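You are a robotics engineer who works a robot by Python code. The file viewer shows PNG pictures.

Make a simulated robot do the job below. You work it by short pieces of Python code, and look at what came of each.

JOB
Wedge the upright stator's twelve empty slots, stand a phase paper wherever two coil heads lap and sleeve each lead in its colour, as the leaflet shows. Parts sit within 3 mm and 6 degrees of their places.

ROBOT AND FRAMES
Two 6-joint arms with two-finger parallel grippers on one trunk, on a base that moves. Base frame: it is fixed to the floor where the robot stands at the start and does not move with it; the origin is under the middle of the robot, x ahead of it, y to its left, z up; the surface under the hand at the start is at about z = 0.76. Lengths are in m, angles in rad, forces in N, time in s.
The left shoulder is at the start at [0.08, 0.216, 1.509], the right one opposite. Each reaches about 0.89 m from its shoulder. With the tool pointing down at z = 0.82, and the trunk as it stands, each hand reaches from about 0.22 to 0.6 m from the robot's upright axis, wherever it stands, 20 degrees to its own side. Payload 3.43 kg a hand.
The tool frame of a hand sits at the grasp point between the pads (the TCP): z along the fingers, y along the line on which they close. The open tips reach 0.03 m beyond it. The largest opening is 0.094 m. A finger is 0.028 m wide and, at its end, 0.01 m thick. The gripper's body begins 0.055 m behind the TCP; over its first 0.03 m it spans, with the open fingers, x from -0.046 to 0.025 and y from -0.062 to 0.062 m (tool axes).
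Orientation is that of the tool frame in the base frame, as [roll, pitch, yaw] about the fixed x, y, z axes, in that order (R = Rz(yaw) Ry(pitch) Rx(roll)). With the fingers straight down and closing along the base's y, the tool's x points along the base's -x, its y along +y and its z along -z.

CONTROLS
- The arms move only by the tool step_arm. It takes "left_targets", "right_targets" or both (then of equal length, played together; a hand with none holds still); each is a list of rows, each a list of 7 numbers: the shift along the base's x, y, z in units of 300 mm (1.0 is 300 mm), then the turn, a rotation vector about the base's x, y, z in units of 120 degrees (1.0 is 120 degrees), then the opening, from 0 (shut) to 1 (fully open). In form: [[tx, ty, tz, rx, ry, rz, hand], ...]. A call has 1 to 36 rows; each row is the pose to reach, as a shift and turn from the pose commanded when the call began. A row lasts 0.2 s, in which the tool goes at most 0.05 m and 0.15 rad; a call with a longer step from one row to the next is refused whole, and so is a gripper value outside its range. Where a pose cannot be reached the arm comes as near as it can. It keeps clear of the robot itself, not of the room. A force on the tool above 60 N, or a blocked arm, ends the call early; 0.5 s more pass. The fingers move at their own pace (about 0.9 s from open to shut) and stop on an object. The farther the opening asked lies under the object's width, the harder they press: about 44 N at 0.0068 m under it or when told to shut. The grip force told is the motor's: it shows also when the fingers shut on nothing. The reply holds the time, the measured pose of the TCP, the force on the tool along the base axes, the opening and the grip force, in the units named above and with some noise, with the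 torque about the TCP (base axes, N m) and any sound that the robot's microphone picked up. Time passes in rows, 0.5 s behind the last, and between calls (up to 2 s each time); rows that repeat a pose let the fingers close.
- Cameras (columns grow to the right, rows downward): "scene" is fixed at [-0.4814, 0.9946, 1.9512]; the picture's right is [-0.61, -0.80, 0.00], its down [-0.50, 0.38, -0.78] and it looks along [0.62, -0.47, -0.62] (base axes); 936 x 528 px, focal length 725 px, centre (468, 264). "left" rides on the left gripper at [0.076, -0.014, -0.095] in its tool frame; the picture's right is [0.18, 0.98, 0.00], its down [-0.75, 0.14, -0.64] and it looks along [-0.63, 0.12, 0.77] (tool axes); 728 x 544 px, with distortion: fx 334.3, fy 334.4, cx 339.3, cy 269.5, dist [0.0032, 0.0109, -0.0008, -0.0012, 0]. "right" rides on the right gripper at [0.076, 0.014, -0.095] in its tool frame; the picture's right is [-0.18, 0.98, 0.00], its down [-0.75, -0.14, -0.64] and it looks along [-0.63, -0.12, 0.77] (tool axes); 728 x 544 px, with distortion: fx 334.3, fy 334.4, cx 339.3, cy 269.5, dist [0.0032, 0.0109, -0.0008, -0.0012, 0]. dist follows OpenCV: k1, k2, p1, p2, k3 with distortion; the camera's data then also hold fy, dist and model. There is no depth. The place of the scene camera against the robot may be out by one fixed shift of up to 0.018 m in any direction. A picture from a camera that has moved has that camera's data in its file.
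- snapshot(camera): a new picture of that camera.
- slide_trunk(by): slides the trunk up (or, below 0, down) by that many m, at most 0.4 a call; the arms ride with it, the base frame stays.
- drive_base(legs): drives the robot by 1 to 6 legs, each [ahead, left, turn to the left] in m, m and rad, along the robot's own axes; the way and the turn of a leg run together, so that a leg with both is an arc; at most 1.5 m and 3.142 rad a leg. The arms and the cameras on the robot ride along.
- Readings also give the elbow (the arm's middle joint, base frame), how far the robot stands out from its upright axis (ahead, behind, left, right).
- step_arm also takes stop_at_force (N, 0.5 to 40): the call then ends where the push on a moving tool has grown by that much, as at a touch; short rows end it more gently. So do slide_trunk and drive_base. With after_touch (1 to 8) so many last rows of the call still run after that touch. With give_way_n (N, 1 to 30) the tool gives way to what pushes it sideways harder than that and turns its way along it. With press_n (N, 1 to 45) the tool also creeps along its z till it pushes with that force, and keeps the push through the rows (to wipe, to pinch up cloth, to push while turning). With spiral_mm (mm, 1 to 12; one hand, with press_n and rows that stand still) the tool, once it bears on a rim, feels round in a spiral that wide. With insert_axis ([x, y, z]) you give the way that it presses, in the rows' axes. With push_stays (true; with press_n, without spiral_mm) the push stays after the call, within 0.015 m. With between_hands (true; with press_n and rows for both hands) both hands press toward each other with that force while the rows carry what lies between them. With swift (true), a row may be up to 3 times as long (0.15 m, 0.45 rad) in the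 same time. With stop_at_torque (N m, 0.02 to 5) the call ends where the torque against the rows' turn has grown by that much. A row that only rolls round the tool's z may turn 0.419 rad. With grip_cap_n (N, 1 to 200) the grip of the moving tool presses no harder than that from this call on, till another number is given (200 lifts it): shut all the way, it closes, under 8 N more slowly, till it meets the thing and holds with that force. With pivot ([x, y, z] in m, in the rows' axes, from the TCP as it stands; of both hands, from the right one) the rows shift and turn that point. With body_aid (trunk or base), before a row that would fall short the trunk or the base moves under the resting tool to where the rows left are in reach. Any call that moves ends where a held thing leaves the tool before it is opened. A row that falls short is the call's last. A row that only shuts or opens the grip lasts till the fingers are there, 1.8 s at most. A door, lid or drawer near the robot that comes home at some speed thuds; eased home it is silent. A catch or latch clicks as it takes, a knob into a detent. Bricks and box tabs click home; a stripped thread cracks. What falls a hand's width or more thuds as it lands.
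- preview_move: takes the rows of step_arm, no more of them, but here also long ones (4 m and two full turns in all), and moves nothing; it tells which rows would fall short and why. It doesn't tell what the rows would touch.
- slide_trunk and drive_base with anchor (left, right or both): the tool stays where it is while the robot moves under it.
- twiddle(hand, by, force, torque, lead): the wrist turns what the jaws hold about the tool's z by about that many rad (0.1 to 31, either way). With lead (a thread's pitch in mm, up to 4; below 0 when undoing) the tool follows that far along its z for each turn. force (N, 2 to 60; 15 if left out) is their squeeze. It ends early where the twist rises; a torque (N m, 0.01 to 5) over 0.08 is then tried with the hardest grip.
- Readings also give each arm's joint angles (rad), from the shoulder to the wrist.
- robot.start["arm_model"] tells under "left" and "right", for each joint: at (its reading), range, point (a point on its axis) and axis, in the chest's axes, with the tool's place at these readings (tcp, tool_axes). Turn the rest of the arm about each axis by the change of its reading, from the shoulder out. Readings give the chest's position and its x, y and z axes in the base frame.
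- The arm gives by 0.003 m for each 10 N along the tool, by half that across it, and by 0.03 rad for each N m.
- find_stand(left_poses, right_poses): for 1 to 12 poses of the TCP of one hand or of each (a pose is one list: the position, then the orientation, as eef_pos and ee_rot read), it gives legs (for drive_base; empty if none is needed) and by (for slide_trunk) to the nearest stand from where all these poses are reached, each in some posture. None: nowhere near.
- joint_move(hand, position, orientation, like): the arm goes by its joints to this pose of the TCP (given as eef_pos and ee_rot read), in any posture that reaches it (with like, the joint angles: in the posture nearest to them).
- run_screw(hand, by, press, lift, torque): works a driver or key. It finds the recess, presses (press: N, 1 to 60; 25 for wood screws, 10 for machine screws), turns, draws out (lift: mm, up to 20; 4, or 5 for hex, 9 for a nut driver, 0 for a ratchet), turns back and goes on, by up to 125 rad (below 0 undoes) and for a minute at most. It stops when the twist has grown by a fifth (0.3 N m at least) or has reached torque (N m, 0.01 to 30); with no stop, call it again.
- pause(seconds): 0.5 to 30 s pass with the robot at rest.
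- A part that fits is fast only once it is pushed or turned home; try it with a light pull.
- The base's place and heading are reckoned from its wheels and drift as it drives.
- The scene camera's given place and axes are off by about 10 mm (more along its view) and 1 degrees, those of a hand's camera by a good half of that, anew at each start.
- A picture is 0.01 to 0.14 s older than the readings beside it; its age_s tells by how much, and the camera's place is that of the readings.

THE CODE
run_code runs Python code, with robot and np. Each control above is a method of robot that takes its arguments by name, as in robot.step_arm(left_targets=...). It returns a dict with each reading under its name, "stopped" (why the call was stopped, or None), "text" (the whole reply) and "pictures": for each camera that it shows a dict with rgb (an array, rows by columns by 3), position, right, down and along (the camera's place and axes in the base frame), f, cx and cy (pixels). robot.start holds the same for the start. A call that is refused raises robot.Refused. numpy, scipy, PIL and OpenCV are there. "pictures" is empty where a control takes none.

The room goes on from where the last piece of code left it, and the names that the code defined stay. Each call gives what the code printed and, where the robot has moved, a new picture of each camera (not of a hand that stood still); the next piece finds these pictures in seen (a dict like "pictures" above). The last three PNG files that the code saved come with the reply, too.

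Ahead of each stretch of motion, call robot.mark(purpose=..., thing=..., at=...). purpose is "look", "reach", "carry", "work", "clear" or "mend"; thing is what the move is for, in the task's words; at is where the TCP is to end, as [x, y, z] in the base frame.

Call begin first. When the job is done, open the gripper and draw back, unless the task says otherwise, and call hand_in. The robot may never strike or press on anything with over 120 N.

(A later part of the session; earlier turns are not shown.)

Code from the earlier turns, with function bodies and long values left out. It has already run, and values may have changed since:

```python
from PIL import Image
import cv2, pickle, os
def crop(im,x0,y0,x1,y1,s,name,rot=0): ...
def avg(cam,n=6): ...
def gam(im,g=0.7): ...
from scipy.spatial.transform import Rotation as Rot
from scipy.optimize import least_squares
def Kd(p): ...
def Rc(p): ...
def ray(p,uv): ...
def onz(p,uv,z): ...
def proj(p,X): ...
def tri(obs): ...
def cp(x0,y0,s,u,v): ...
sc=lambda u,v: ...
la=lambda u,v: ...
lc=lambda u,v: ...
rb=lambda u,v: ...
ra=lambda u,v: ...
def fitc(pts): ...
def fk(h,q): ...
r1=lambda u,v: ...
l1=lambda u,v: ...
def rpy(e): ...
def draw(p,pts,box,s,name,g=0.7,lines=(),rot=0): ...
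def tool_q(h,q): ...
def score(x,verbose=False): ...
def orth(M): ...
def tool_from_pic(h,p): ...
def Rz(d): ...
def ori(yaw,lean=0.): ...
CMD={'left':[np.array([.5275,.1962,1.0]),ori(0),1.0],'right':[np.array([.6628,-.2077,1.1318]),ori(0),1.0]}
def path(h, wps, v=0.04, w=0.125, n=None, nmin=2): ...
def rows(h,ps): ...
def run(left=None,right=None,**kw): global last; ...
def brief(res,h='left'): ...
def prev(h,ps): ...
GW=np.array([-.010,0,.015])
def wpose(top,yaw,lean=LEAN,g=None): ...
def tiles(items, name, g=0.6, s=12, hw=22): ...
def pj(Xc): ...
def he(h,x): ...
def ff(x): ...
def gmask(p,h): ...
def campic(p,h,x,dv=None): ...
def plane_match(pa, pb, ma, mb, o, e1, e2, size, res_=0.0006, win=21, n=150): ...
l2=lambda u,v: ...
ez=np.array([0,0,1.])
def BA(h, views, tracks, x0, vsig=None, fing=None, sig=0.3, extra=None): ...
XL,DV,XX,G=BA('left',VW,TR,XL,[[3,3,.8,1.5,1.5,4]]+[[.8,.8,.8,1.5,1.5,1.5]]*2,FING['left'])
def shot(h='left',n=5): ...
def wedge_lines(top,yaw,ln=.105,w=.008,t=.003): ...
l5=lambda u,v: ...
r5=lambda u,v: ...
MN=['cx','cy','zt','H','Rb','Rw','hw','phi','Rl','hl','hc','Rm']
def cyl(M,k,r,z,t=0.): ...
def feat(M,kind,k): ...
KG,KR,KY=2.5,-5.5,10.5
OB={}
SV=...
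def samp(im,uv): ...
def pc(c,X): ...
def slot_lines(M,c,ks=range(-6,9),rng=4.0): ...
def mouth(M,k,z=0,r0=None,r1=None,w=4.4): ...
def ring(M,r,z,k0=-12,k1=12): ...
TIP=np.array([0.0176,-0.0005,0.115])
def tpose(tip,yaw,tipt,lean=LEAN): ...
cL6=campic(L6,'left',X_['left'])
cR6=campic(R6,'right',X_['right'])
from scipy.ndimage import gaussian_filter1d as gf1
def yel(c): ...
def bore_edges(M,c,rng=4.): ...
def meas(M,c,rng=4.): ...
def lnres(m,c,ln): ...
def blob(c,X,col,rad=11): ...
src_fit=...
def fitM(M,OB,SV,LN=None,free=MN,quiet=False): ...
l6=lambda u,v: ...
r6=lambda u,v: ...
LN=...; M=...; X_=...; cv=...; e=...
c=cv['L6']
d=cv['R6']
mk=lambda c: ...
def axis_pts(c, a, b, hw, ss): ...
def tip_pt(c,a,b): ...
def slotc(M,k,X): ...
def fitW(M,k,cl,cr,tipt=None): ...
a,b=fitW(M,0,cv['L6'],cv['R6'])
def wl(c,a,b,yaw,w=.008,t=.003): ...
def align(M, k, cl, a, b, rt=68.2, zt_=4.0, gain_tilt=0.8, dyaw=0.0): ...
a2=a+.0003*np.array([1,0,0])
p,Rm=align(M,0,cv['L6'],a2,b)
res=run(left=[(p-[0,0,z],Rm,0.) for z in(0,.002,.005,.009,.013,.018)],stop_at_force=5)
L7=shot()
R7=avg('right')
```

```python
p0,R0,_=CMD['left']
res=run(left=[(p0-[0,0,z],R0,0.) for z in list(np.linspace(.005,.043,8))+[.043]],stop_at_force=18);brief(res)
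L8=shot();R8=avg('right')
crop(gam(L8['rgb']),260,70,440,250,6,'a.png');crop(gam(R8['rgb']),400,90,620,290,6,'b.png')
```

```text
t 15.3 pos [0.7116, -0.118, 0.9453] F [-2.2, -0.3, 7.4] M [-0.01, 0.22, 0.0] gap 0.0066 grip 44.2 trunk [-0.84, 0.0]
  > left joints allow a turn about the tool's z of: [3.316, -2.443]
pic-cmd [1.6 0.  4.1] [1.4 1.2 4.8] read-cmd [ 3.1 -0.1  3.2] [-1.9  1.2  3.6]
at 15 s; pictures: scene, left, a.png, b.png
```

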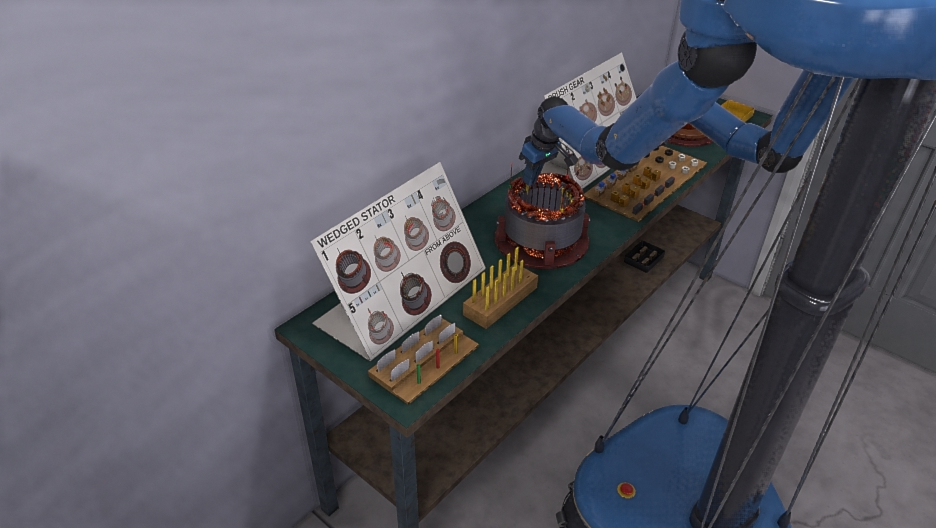

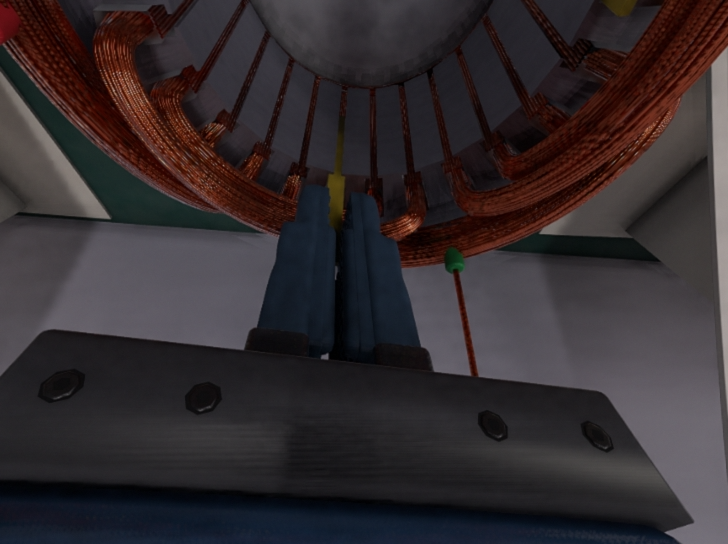

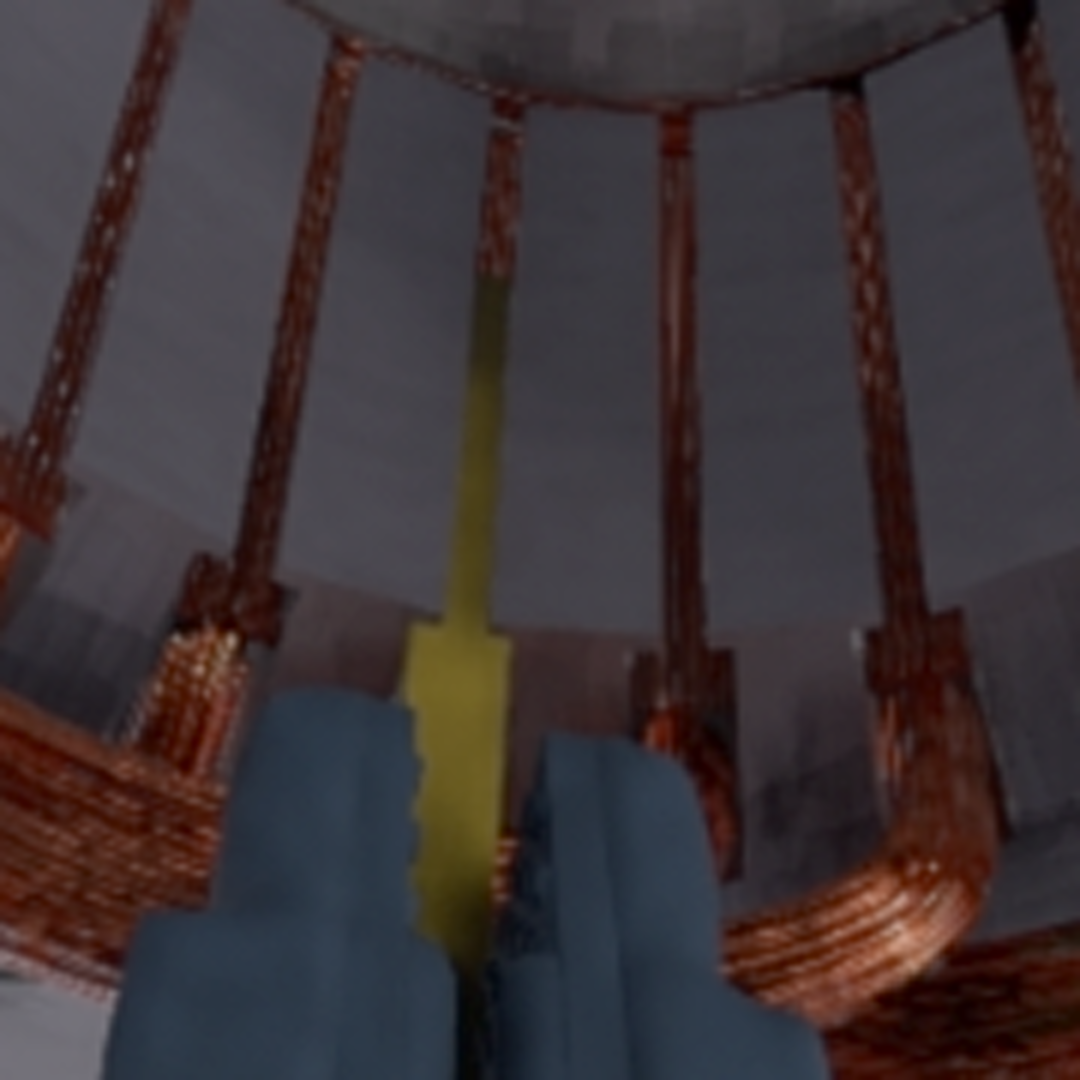

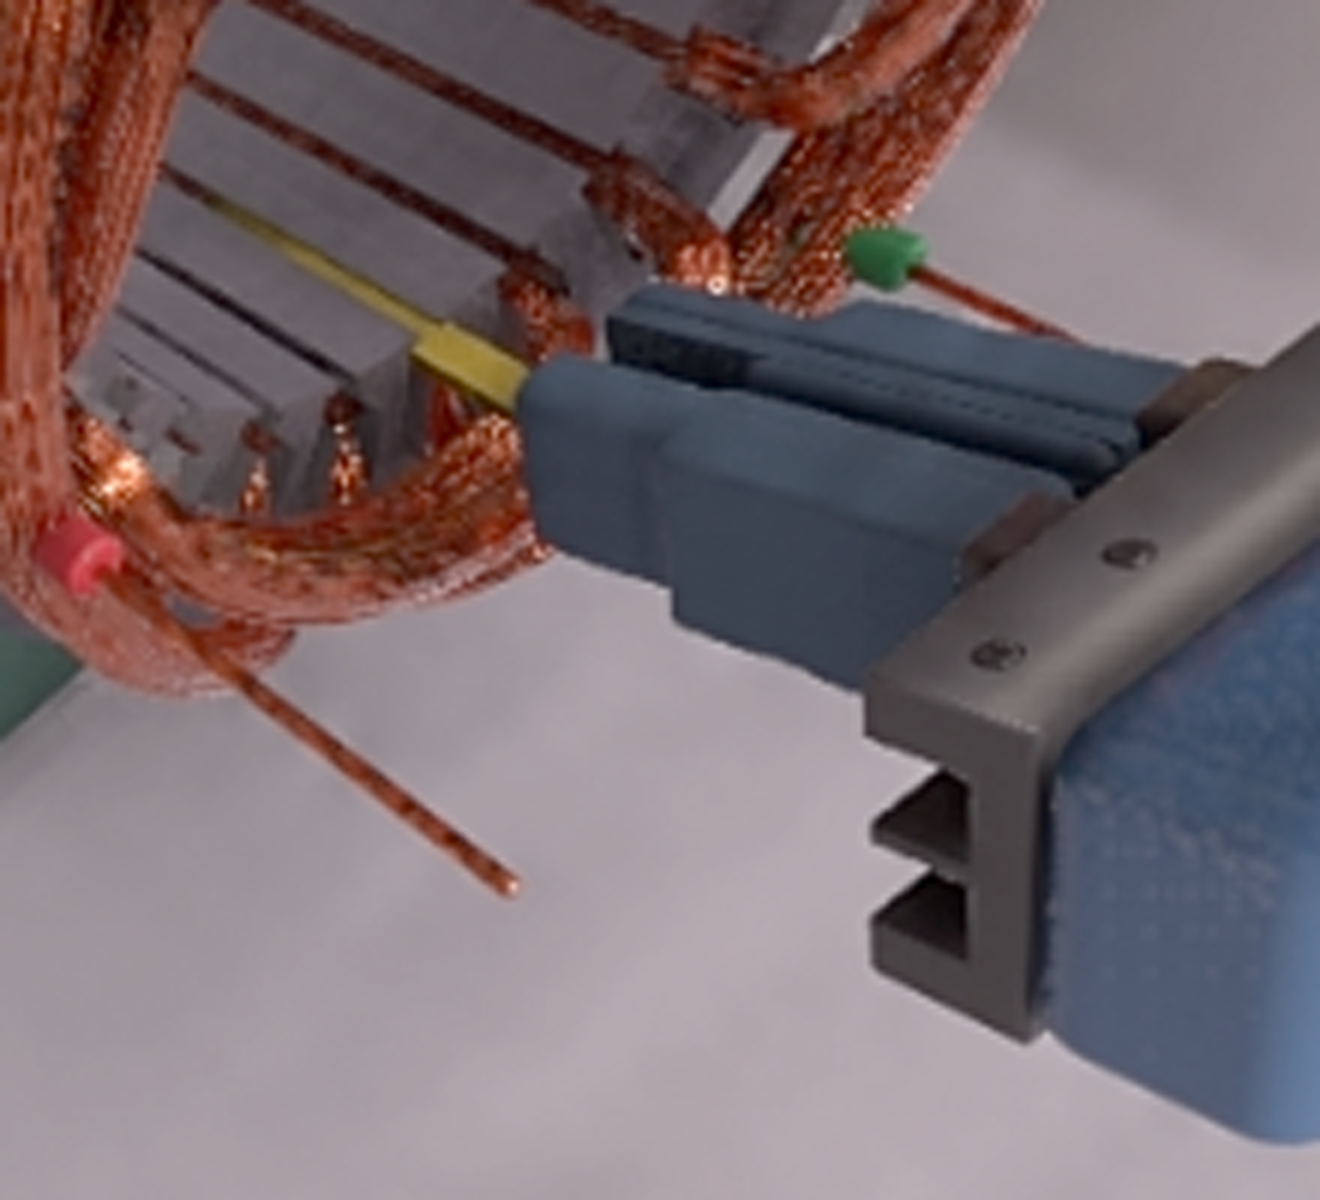

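```python
def register(p,h,prior=(1.5,1.5,1.5,4,4,3),extra=None,quiet=False,ks=range(-6,9),dv0=None):
    dv=np.zeros(6) if dv0 is None else dv0.copy()
    for it,rng in enumerate((4.,3.,2.5)):
        c=campic(p,h,X_[h],dv);ln=list(meas(M,c,rng));ln[6]=np.where((ln[1]==0)&(ln[2]<-1),1.2,np.where(ln[1]==0,.2,ln[6]))
        def f(d):
            c=campic(p,h,X_[h],d);o=[lnres(M,c,ln),d/prior]
            if extra: o+=[(pc(c,feat(M,a,k))-u)/.5 for a,k,u in extra]
            return np.concatenate(o)
        s=least_squares(f,dv,loss='soft_l1');dv=s.x
    if not quiet: print(h,'dv',dv.round(1),'n',(ln[1]>0).sum(),((ln[1]==0)&(ln[2]==0)).sum(),'rms',np.sqrt(np.mean(s.fun[:len(ln[0])]**2)).round(2))
    c=campic(p,h,X_[h],dv);c['dv']=dv;return c
cv['L7']=register(L7,'left');cv['L8']=register(L8,'left')
for nm,p in(('L7',L7),('L8',L8)): print(nm,cv[nm]['tool'][0]-p['cmd'][0],Rot.from_matrix(cv[nm]['tool'][1]@p['cmd'][1].T).as_rotvec(),'top',slotc(M,0,cv[nm]['tool'][0]+cv[nm]['tool'][1]@np.array([-.0097,0,.0135])))
def polar(c,z,k0=-12,k1=12,r0=60,r1=112,s=4,w=1500):
    kk=np.linspace(k0,k1,w);rr=np.arange(r0,r1,1/s)
    im=samp(gam(c['rgb'],.65),pc(c,cyl(M,kk[None,:],rr[:,None],z))).copy()
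    for r_ in range(70,r1,10): im[int((r_-r0)*s),::6]=(0,255,255);cv2.putText(im,str(r_),(2,int((r_-r0)*s)-2),0,.4,(255,255,255),1)
    for k in range(int(np.ceil(k0)),int(k1)+1):
        x=int((k-k0)/(k1-k0)*(w-1));cv2.putText(im,str(k),(x-5,12),0,.45,(255,255,255),1);im[14:22,min(x,w-1)]=255
    return im
Image.fromarray(np.vstack([polar(cv[n],22,s=5) for n in('R','R1','L5','L6','L8')])).save('a.png')
for n in('R','R1','L5','L6','L8','R6'): print(n,slotc(M,0,cv[n]['position']).round())
```

```text
left dv [-0.4  1.5 -0.1  2.4  1.5 -1.3] n 66 7 rms 0.65
left dv [ 0.3 -1.  -0.  -0.4 -1.1 -1.1] n 77 7 rms 0.69
L7 [ 0.0014 -0.0006  0.0007] [ 0.0014 -0.0026  0.003 ] top [67.6192 -0.0122 89.7933]
L8 [ 0.0019 -0.001   0.0041] [0.0011 0.0002 0.0037] top [68.0924 -0.3875 50.2035]
R [-134.  117.  348.]
R1 [-79. -66. 347.]
L5 [-81.  10. 226.]
L6 [-33. -12. 188.]
L8 [-37. -12. 127.]
R6 [-178. -192.  182.]
at 15 s; pictures: a.png
```

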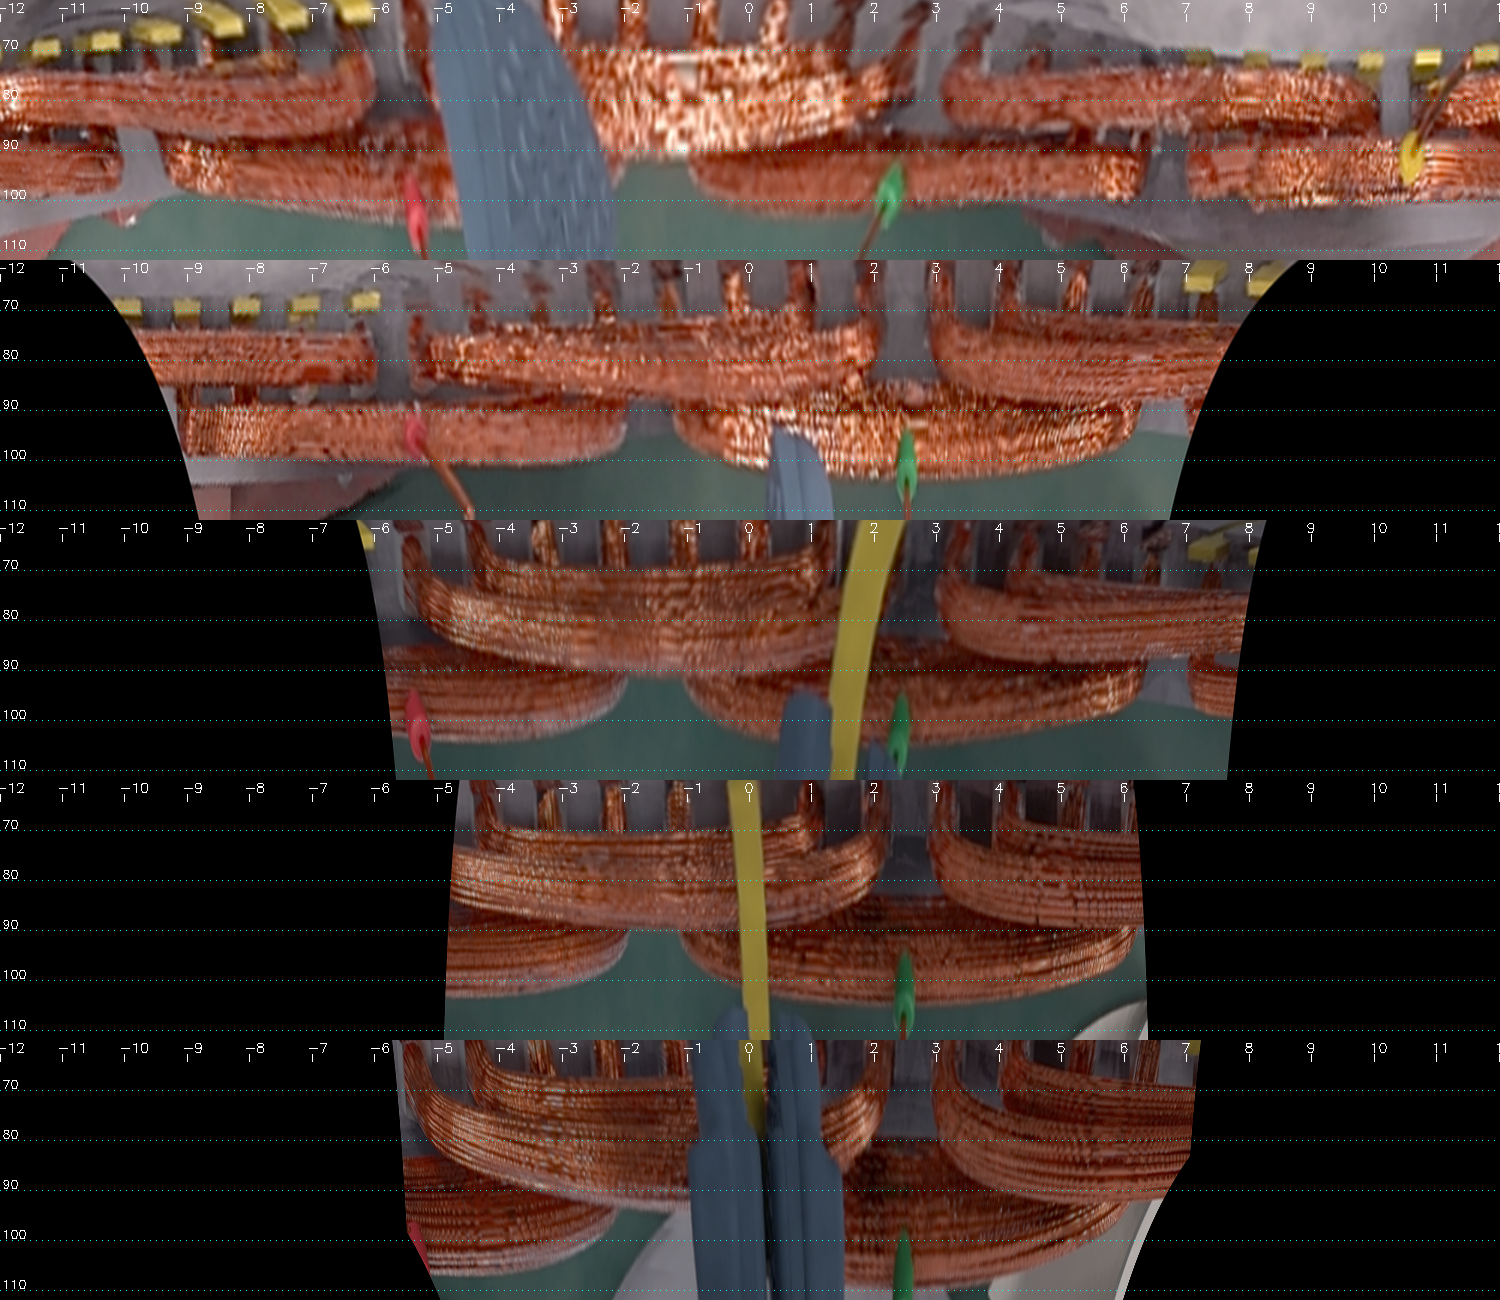

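```python
cR8=register(R8,'right',extra=[('tip',KR,cp(400,90,6,511,887)),('col',KR,cp(400,90,6,104,566))])
t,Rm=cv['L8']['tool']
def on_tool_y(c,uv,y):
    o,v=ray(c,uv);o=Rm.T@(o-t);v=Rm.T@v;return (o+v*(y-o[1])/v[1])*1000
for u in[(865,682),(865,730),(870,825),(872,922),(875,965),(1030,1043),(1040,748),(968,770),(1250,1142)]: print(u,on_tool_y(cR8,cp(400,90,6,*u),-.062).round(1))
for u in[(522,400),(535,530),(675,620),(670,585)]: print(u,on_tool_y(cR8,cp(400,90,6,*u),-.0135).round(1))
crop(gam(R8['rgb']),440,60,728,400,4,'a.png')
```

```text
right dv [-1.7 -0.2 -0.1  1.1 -0.2  0.8] n 50 1 rms 0.31
(865, 682) [ 40.5 -62.  -68.6]
(865, 730) [ 34.2 -62.  -68.4]
(870, 825) [ 21.2 -62.  -68.6]
(872, 922) [  6.5 -62.  -68.5]
(875, 965) [ -0.3 -62.  -68.7]
(1030, 1043) [ -0.5 -62.  -86.3]
(1040, 748) [ 40.5 -62.  -85.9]
(968, 770) [ 34.3 -62.  -79.2]
(1250, 1142) [   0.8  -62.  -107.6]
(522, 400) [ 12.5 -13.5  27.9]
(535, 530) [-11.1 -13.5  29.5]
(675, 620) [-18.5 -13.5   4.6]
(670, 585) [-12.1 -13.5   4.8]
at 15 s; pictures: a.png
```

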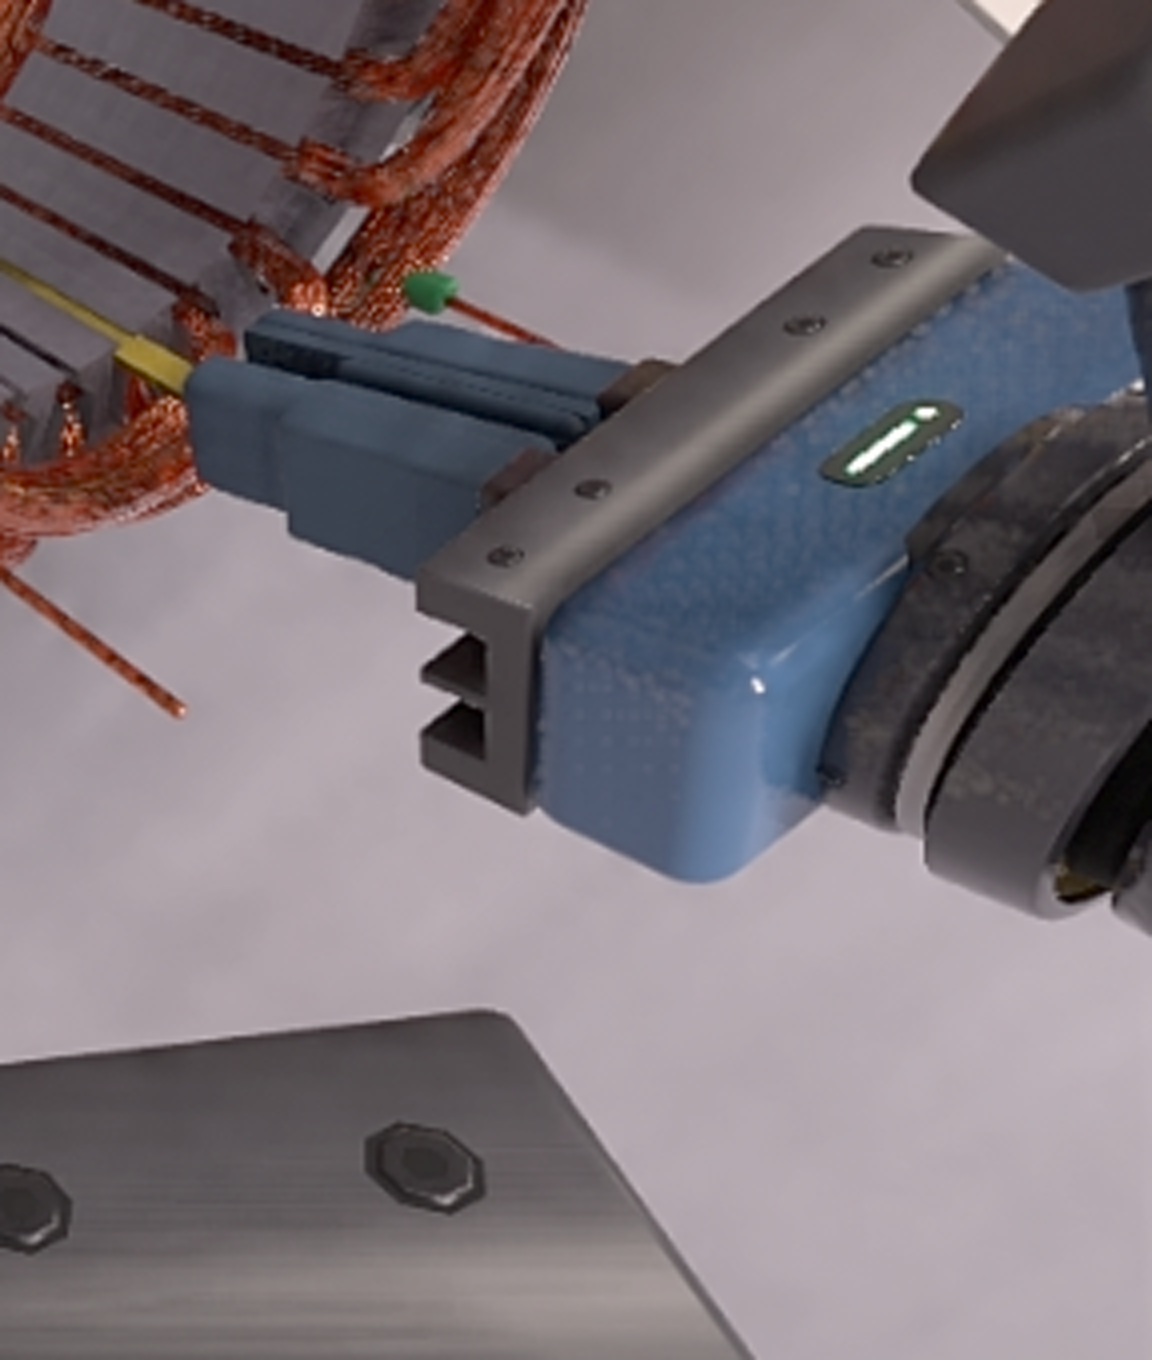

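```python
CORN=np.array([-.0137,0,.03])
def pushpose(k,h,off,Rm,r_=72.):
    # h: height of the wedge top under the shut finger ends
    return cyl(M,k,r_,h+1.5)-Rm@CORN-off
OFF=np.array([.0017,-.0007,.0007])
p0,R0,_=CMD['left']
pa=pushpose(0,50.2+4,OFF,R0);print(pa-p0)
robot.mark(purpose='work',thing='first wedge: push home with the finger ends',at=list(map(float,pushpose(0,12,OFF,R0))))
res=run(left=[(p0+[0,0,.003],R0,.14),(p0+[0,0,.003],R0,.14),(p0*.5+pa*.5,R0,.14),(pa,R0,.14),(pa,R0,0.)]);brief(res)
L9=shot();R9=avg('right')
crop(gam(L9['rgb']),260,70,440,250,5,'a.png');crop(gam(R9['rgb']),420,100,580,240,7,'b.png')
```

```text
[-0.0043 -0.0002  0.0237]
t 17.2 pos [0.7068, -0.1191, 0.9657] F [0.1, -0.4, 0.6] M [0.01, 0.0, 0.0] gap 0.0002 grip 34.1 trunk [-0.84, 0.0]
  > left joints allow a turn about the tool's z of: [3.316, -2.443]
pic-cmd [ 2.5 -0.8  1.2] [0.8 1.1 3.4] read-cmd [ 2.6 -1.  -0.1] [-1.9  1.2  3.6]
at 17 s; pictures: scene, left, a.png, b.png
```

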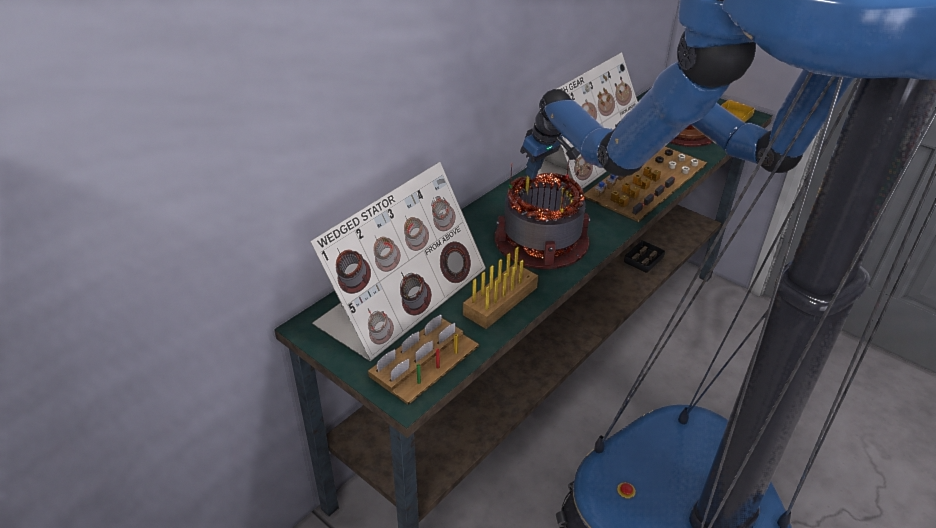

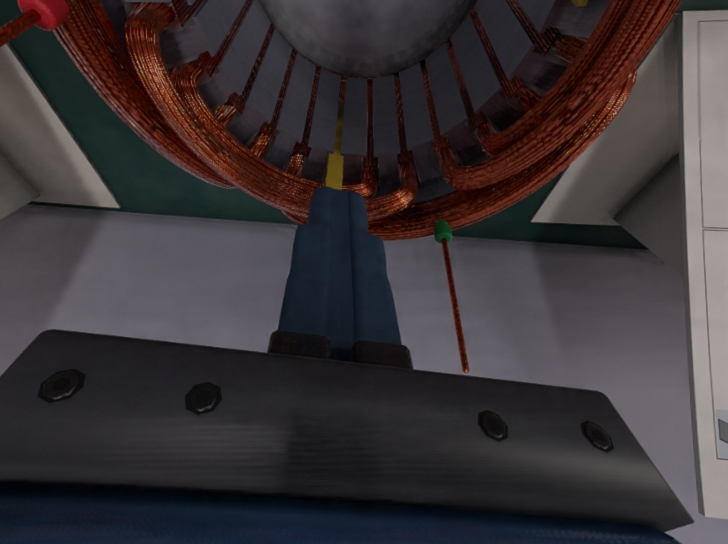

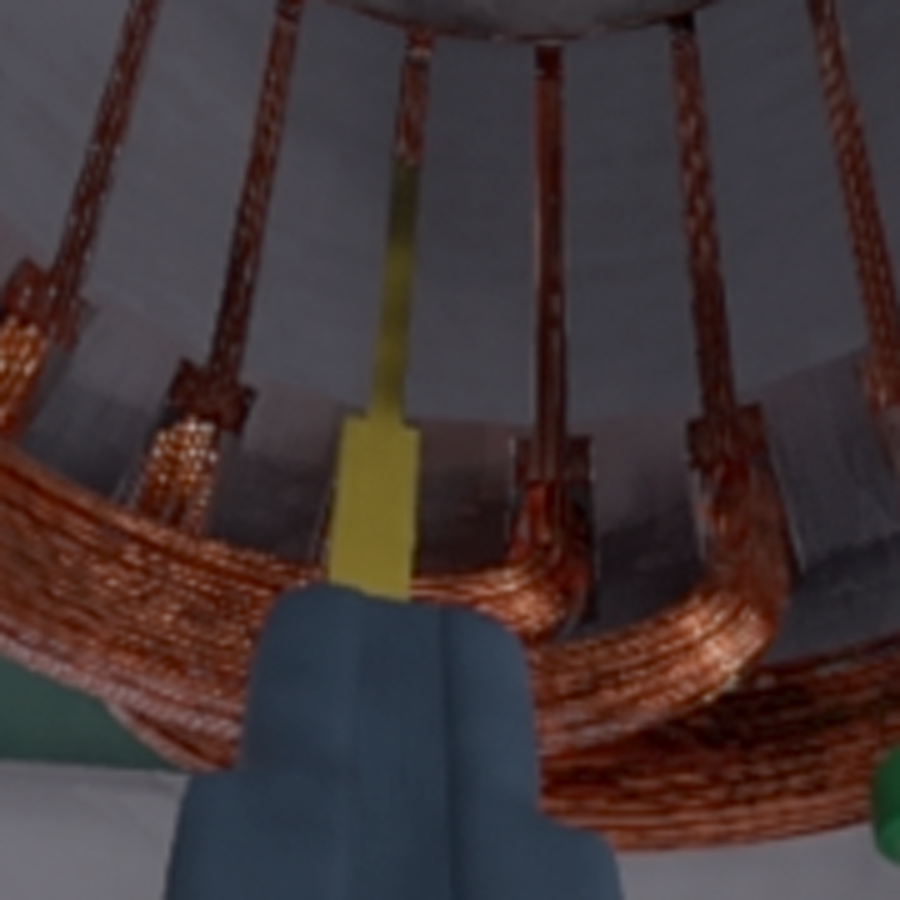

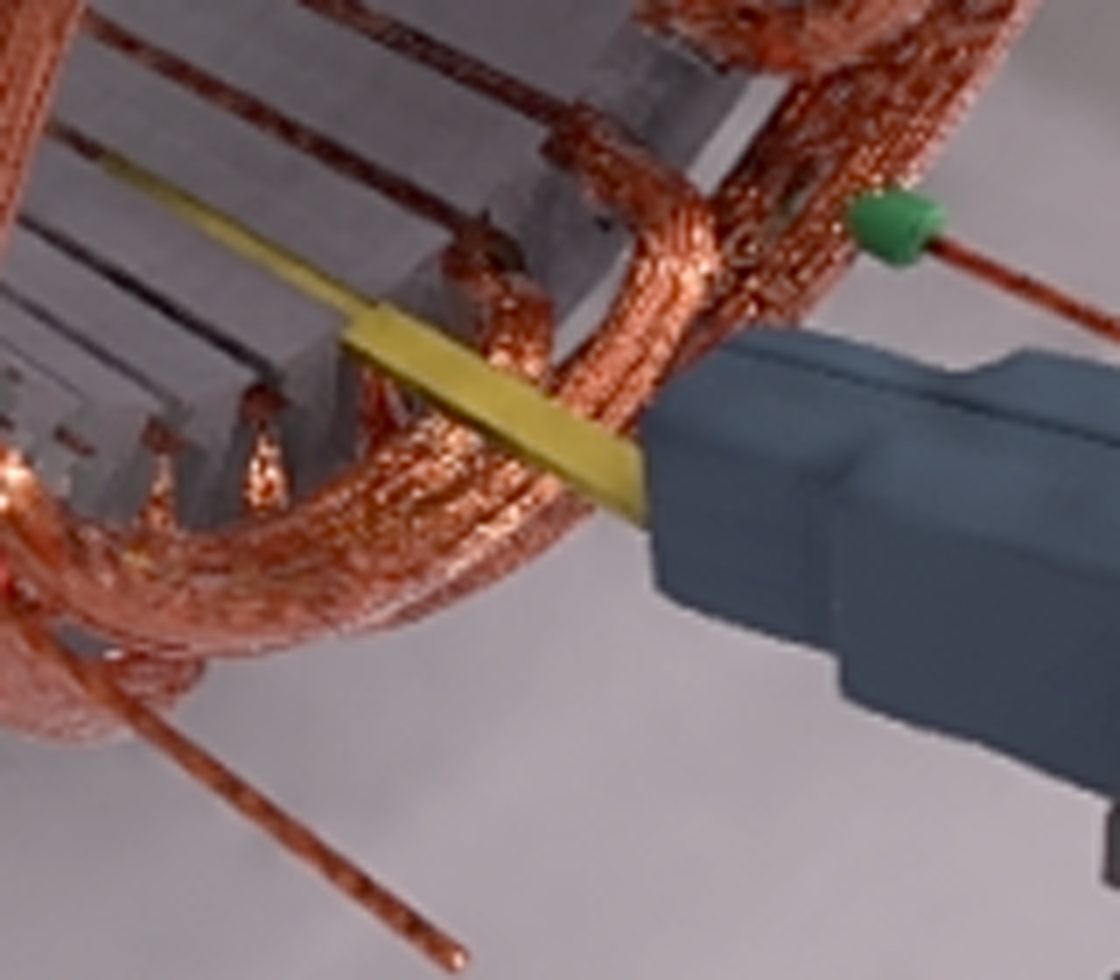

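```python
res=run(left=[(pushpose(0,h,OFF,R0),R0,0.) for h in list(np.linspace(49.5,13.5,9))+[13.5,13.5]],stop_at_force=30);brief(res)
L10=shot();R10=avg('right')
c=register(L10,'left');t,Rm=c['tool'];print('corner',slotc(M,0,t+Rm@CORN))
crop(gam(L10['rgb']),240,70,440,270,5,'a.png');crop(gam(R10['rgb']),410,90,600,260,7,'b.png')
```

```text
t 19.6 pos [0.7075, -0.1183, 0.93] F [-1.4, 2.3, 8.5] M [0.06, -0.1, 0.03] gap 0.0002 grip 34.0 trunk [-0.84, 0.0]
  > left joints allow a turn about the tool's z of: [3.316, -2.443]
pic-cmd [ 2.5 -0.5  4.4] [ 2.9 -6.7  3.1] read-cmd [ 3.3 -0.2  4.9] [ 1.8 -6.5  3.4]
left dv [-0.  -0.   0.5  0.2 -0.2  1.4] n 84 8 rms 0.7
corner [73.006   0.2993 19.304 ]
at 20 s; pictures: scene, left, a.png, b.png
```

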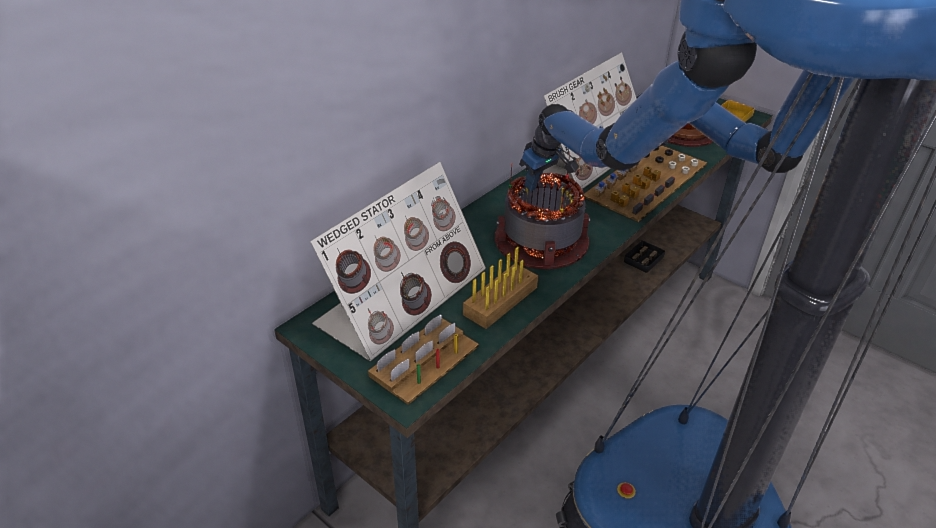

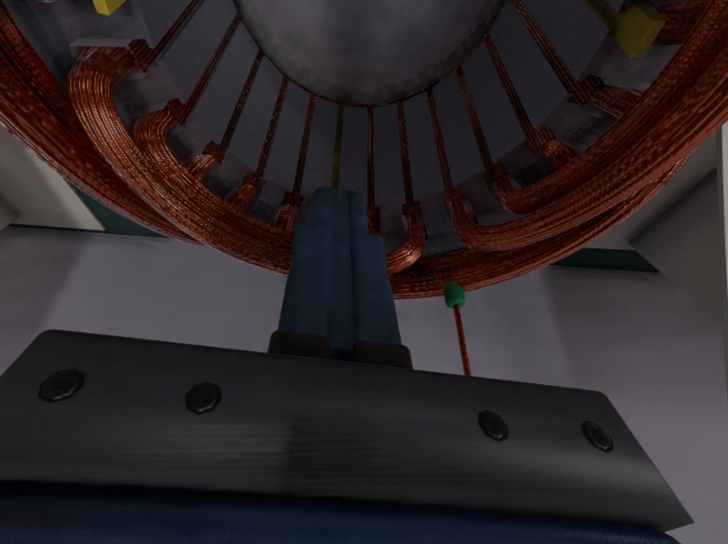

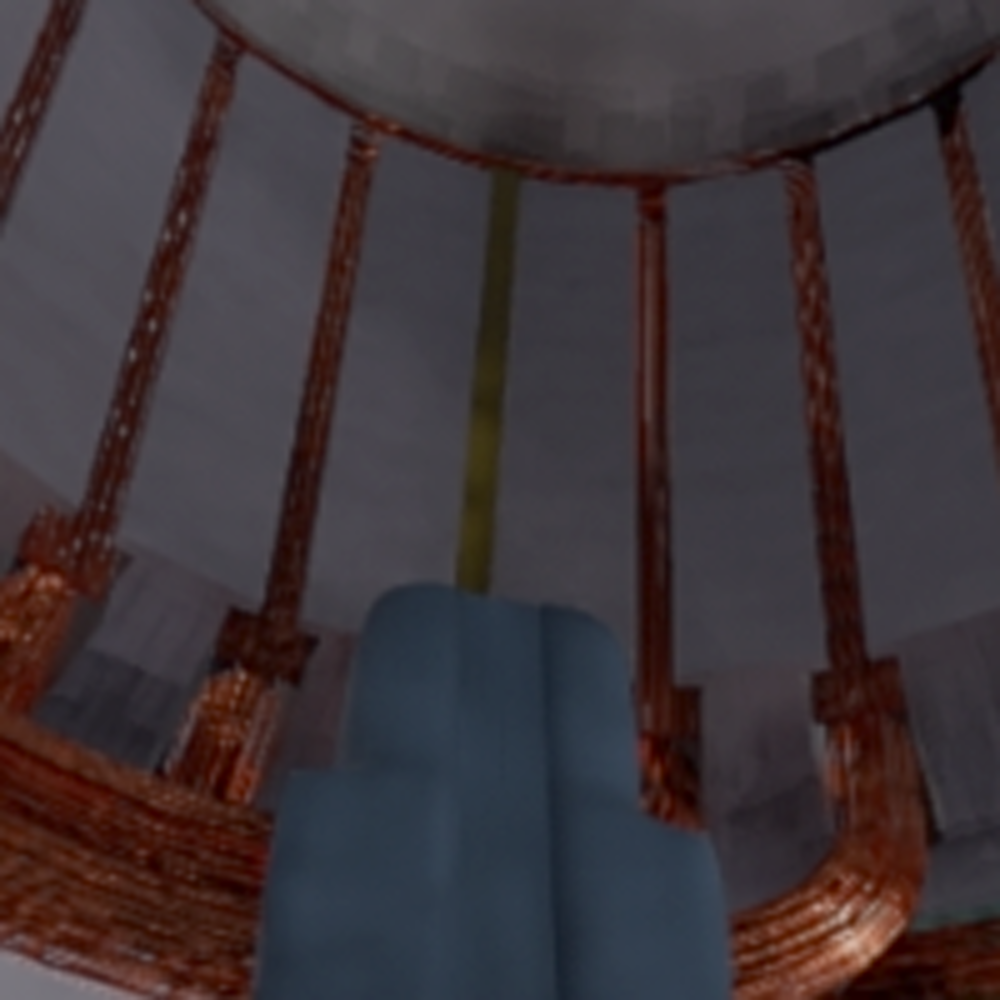

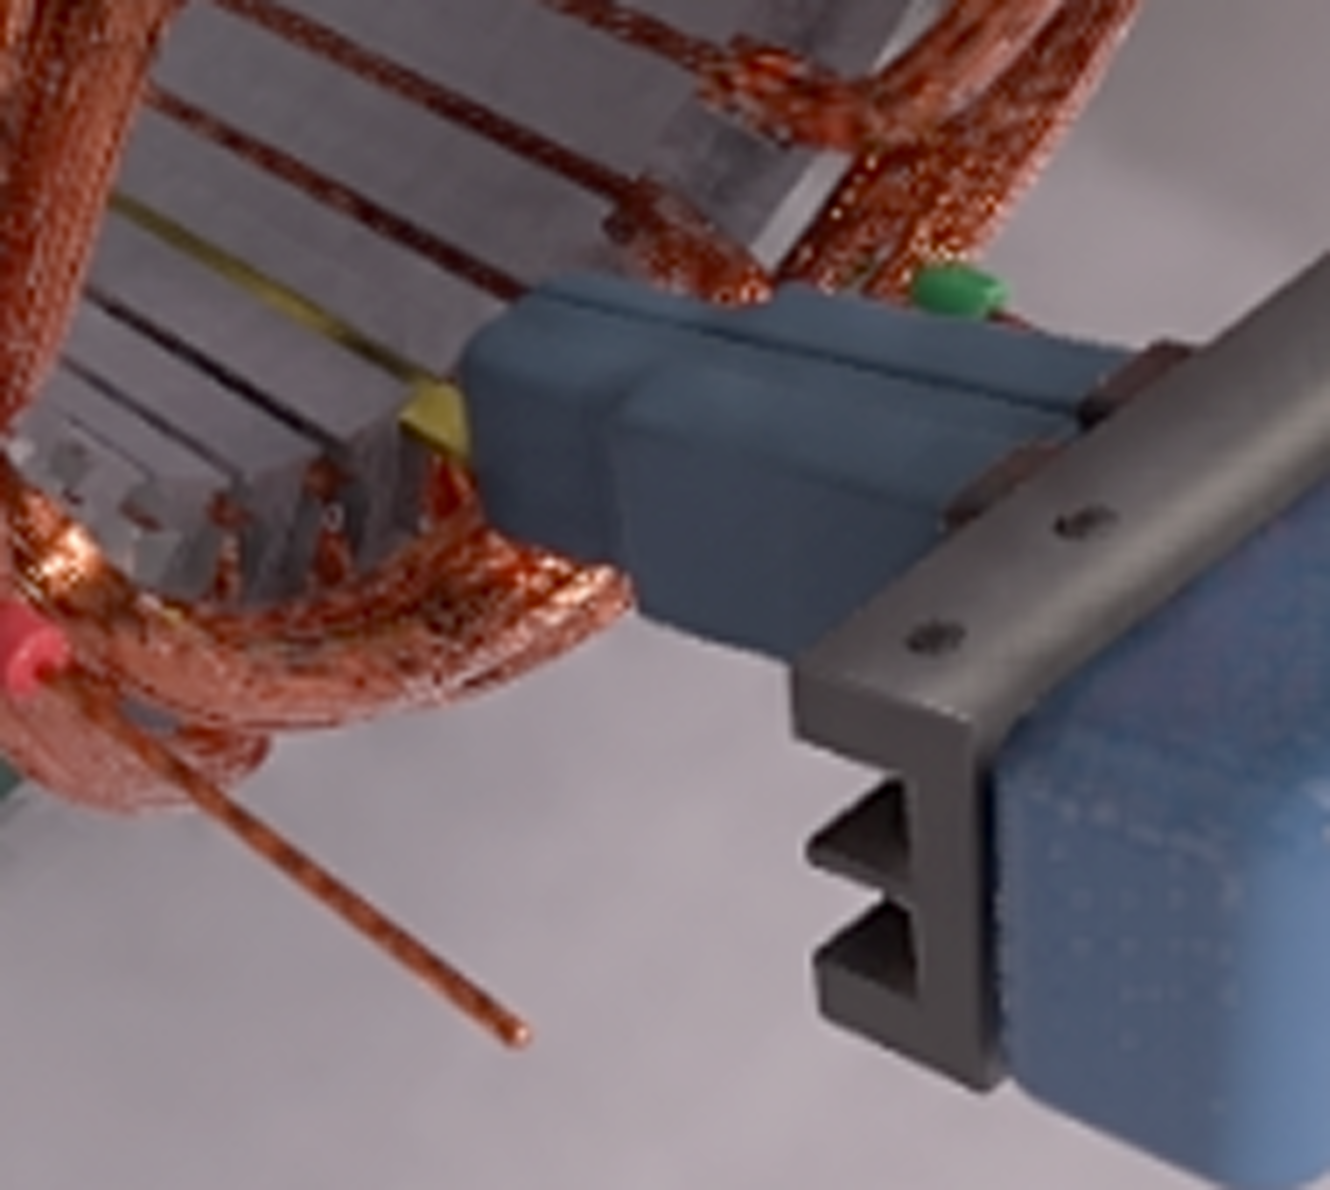

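```python
res=run(left=[(pushpose(0,h,OFF,R0,71.5),R0,0.) for h in (11,8.8,7.0,7.0,7.0)],stop_at_force=25);brief(res)
L11=shot();R11=avg('right')
c=register(L11,'left');t,Rm=c['tool'];print('corner',slotc(M,0,t+Rm@CORN))
crop(gam(R11['rgb']),410,90,600,260,5,'b.png')
```

```text
t 20.8 pos [0.7061, -0.1178, 0.9225] F [0.0, 1.7, 8.4] M [0.04, -0.12, -0.01] gap 0.0002 grip 34.2 trunk [-0.84, 0.0]
  > left joints allow a turn about the tool's z of: [3.316, -2.443]
  > heard: snap
pic-cmd [ 2.1 -1.7  5.1] [ 0.7 -7.1  3.4] read-cmd [2.3 0.3 3.9] [ 2.  -8.5  3.4]
left dv [ 0.5  1.6  0.1  1.5 -1.9  0.8] n 84 10 rms 1.46
corner [72.6876  0.6153 13.2423]
at 21 s; pictures: scene, left, b.png
```

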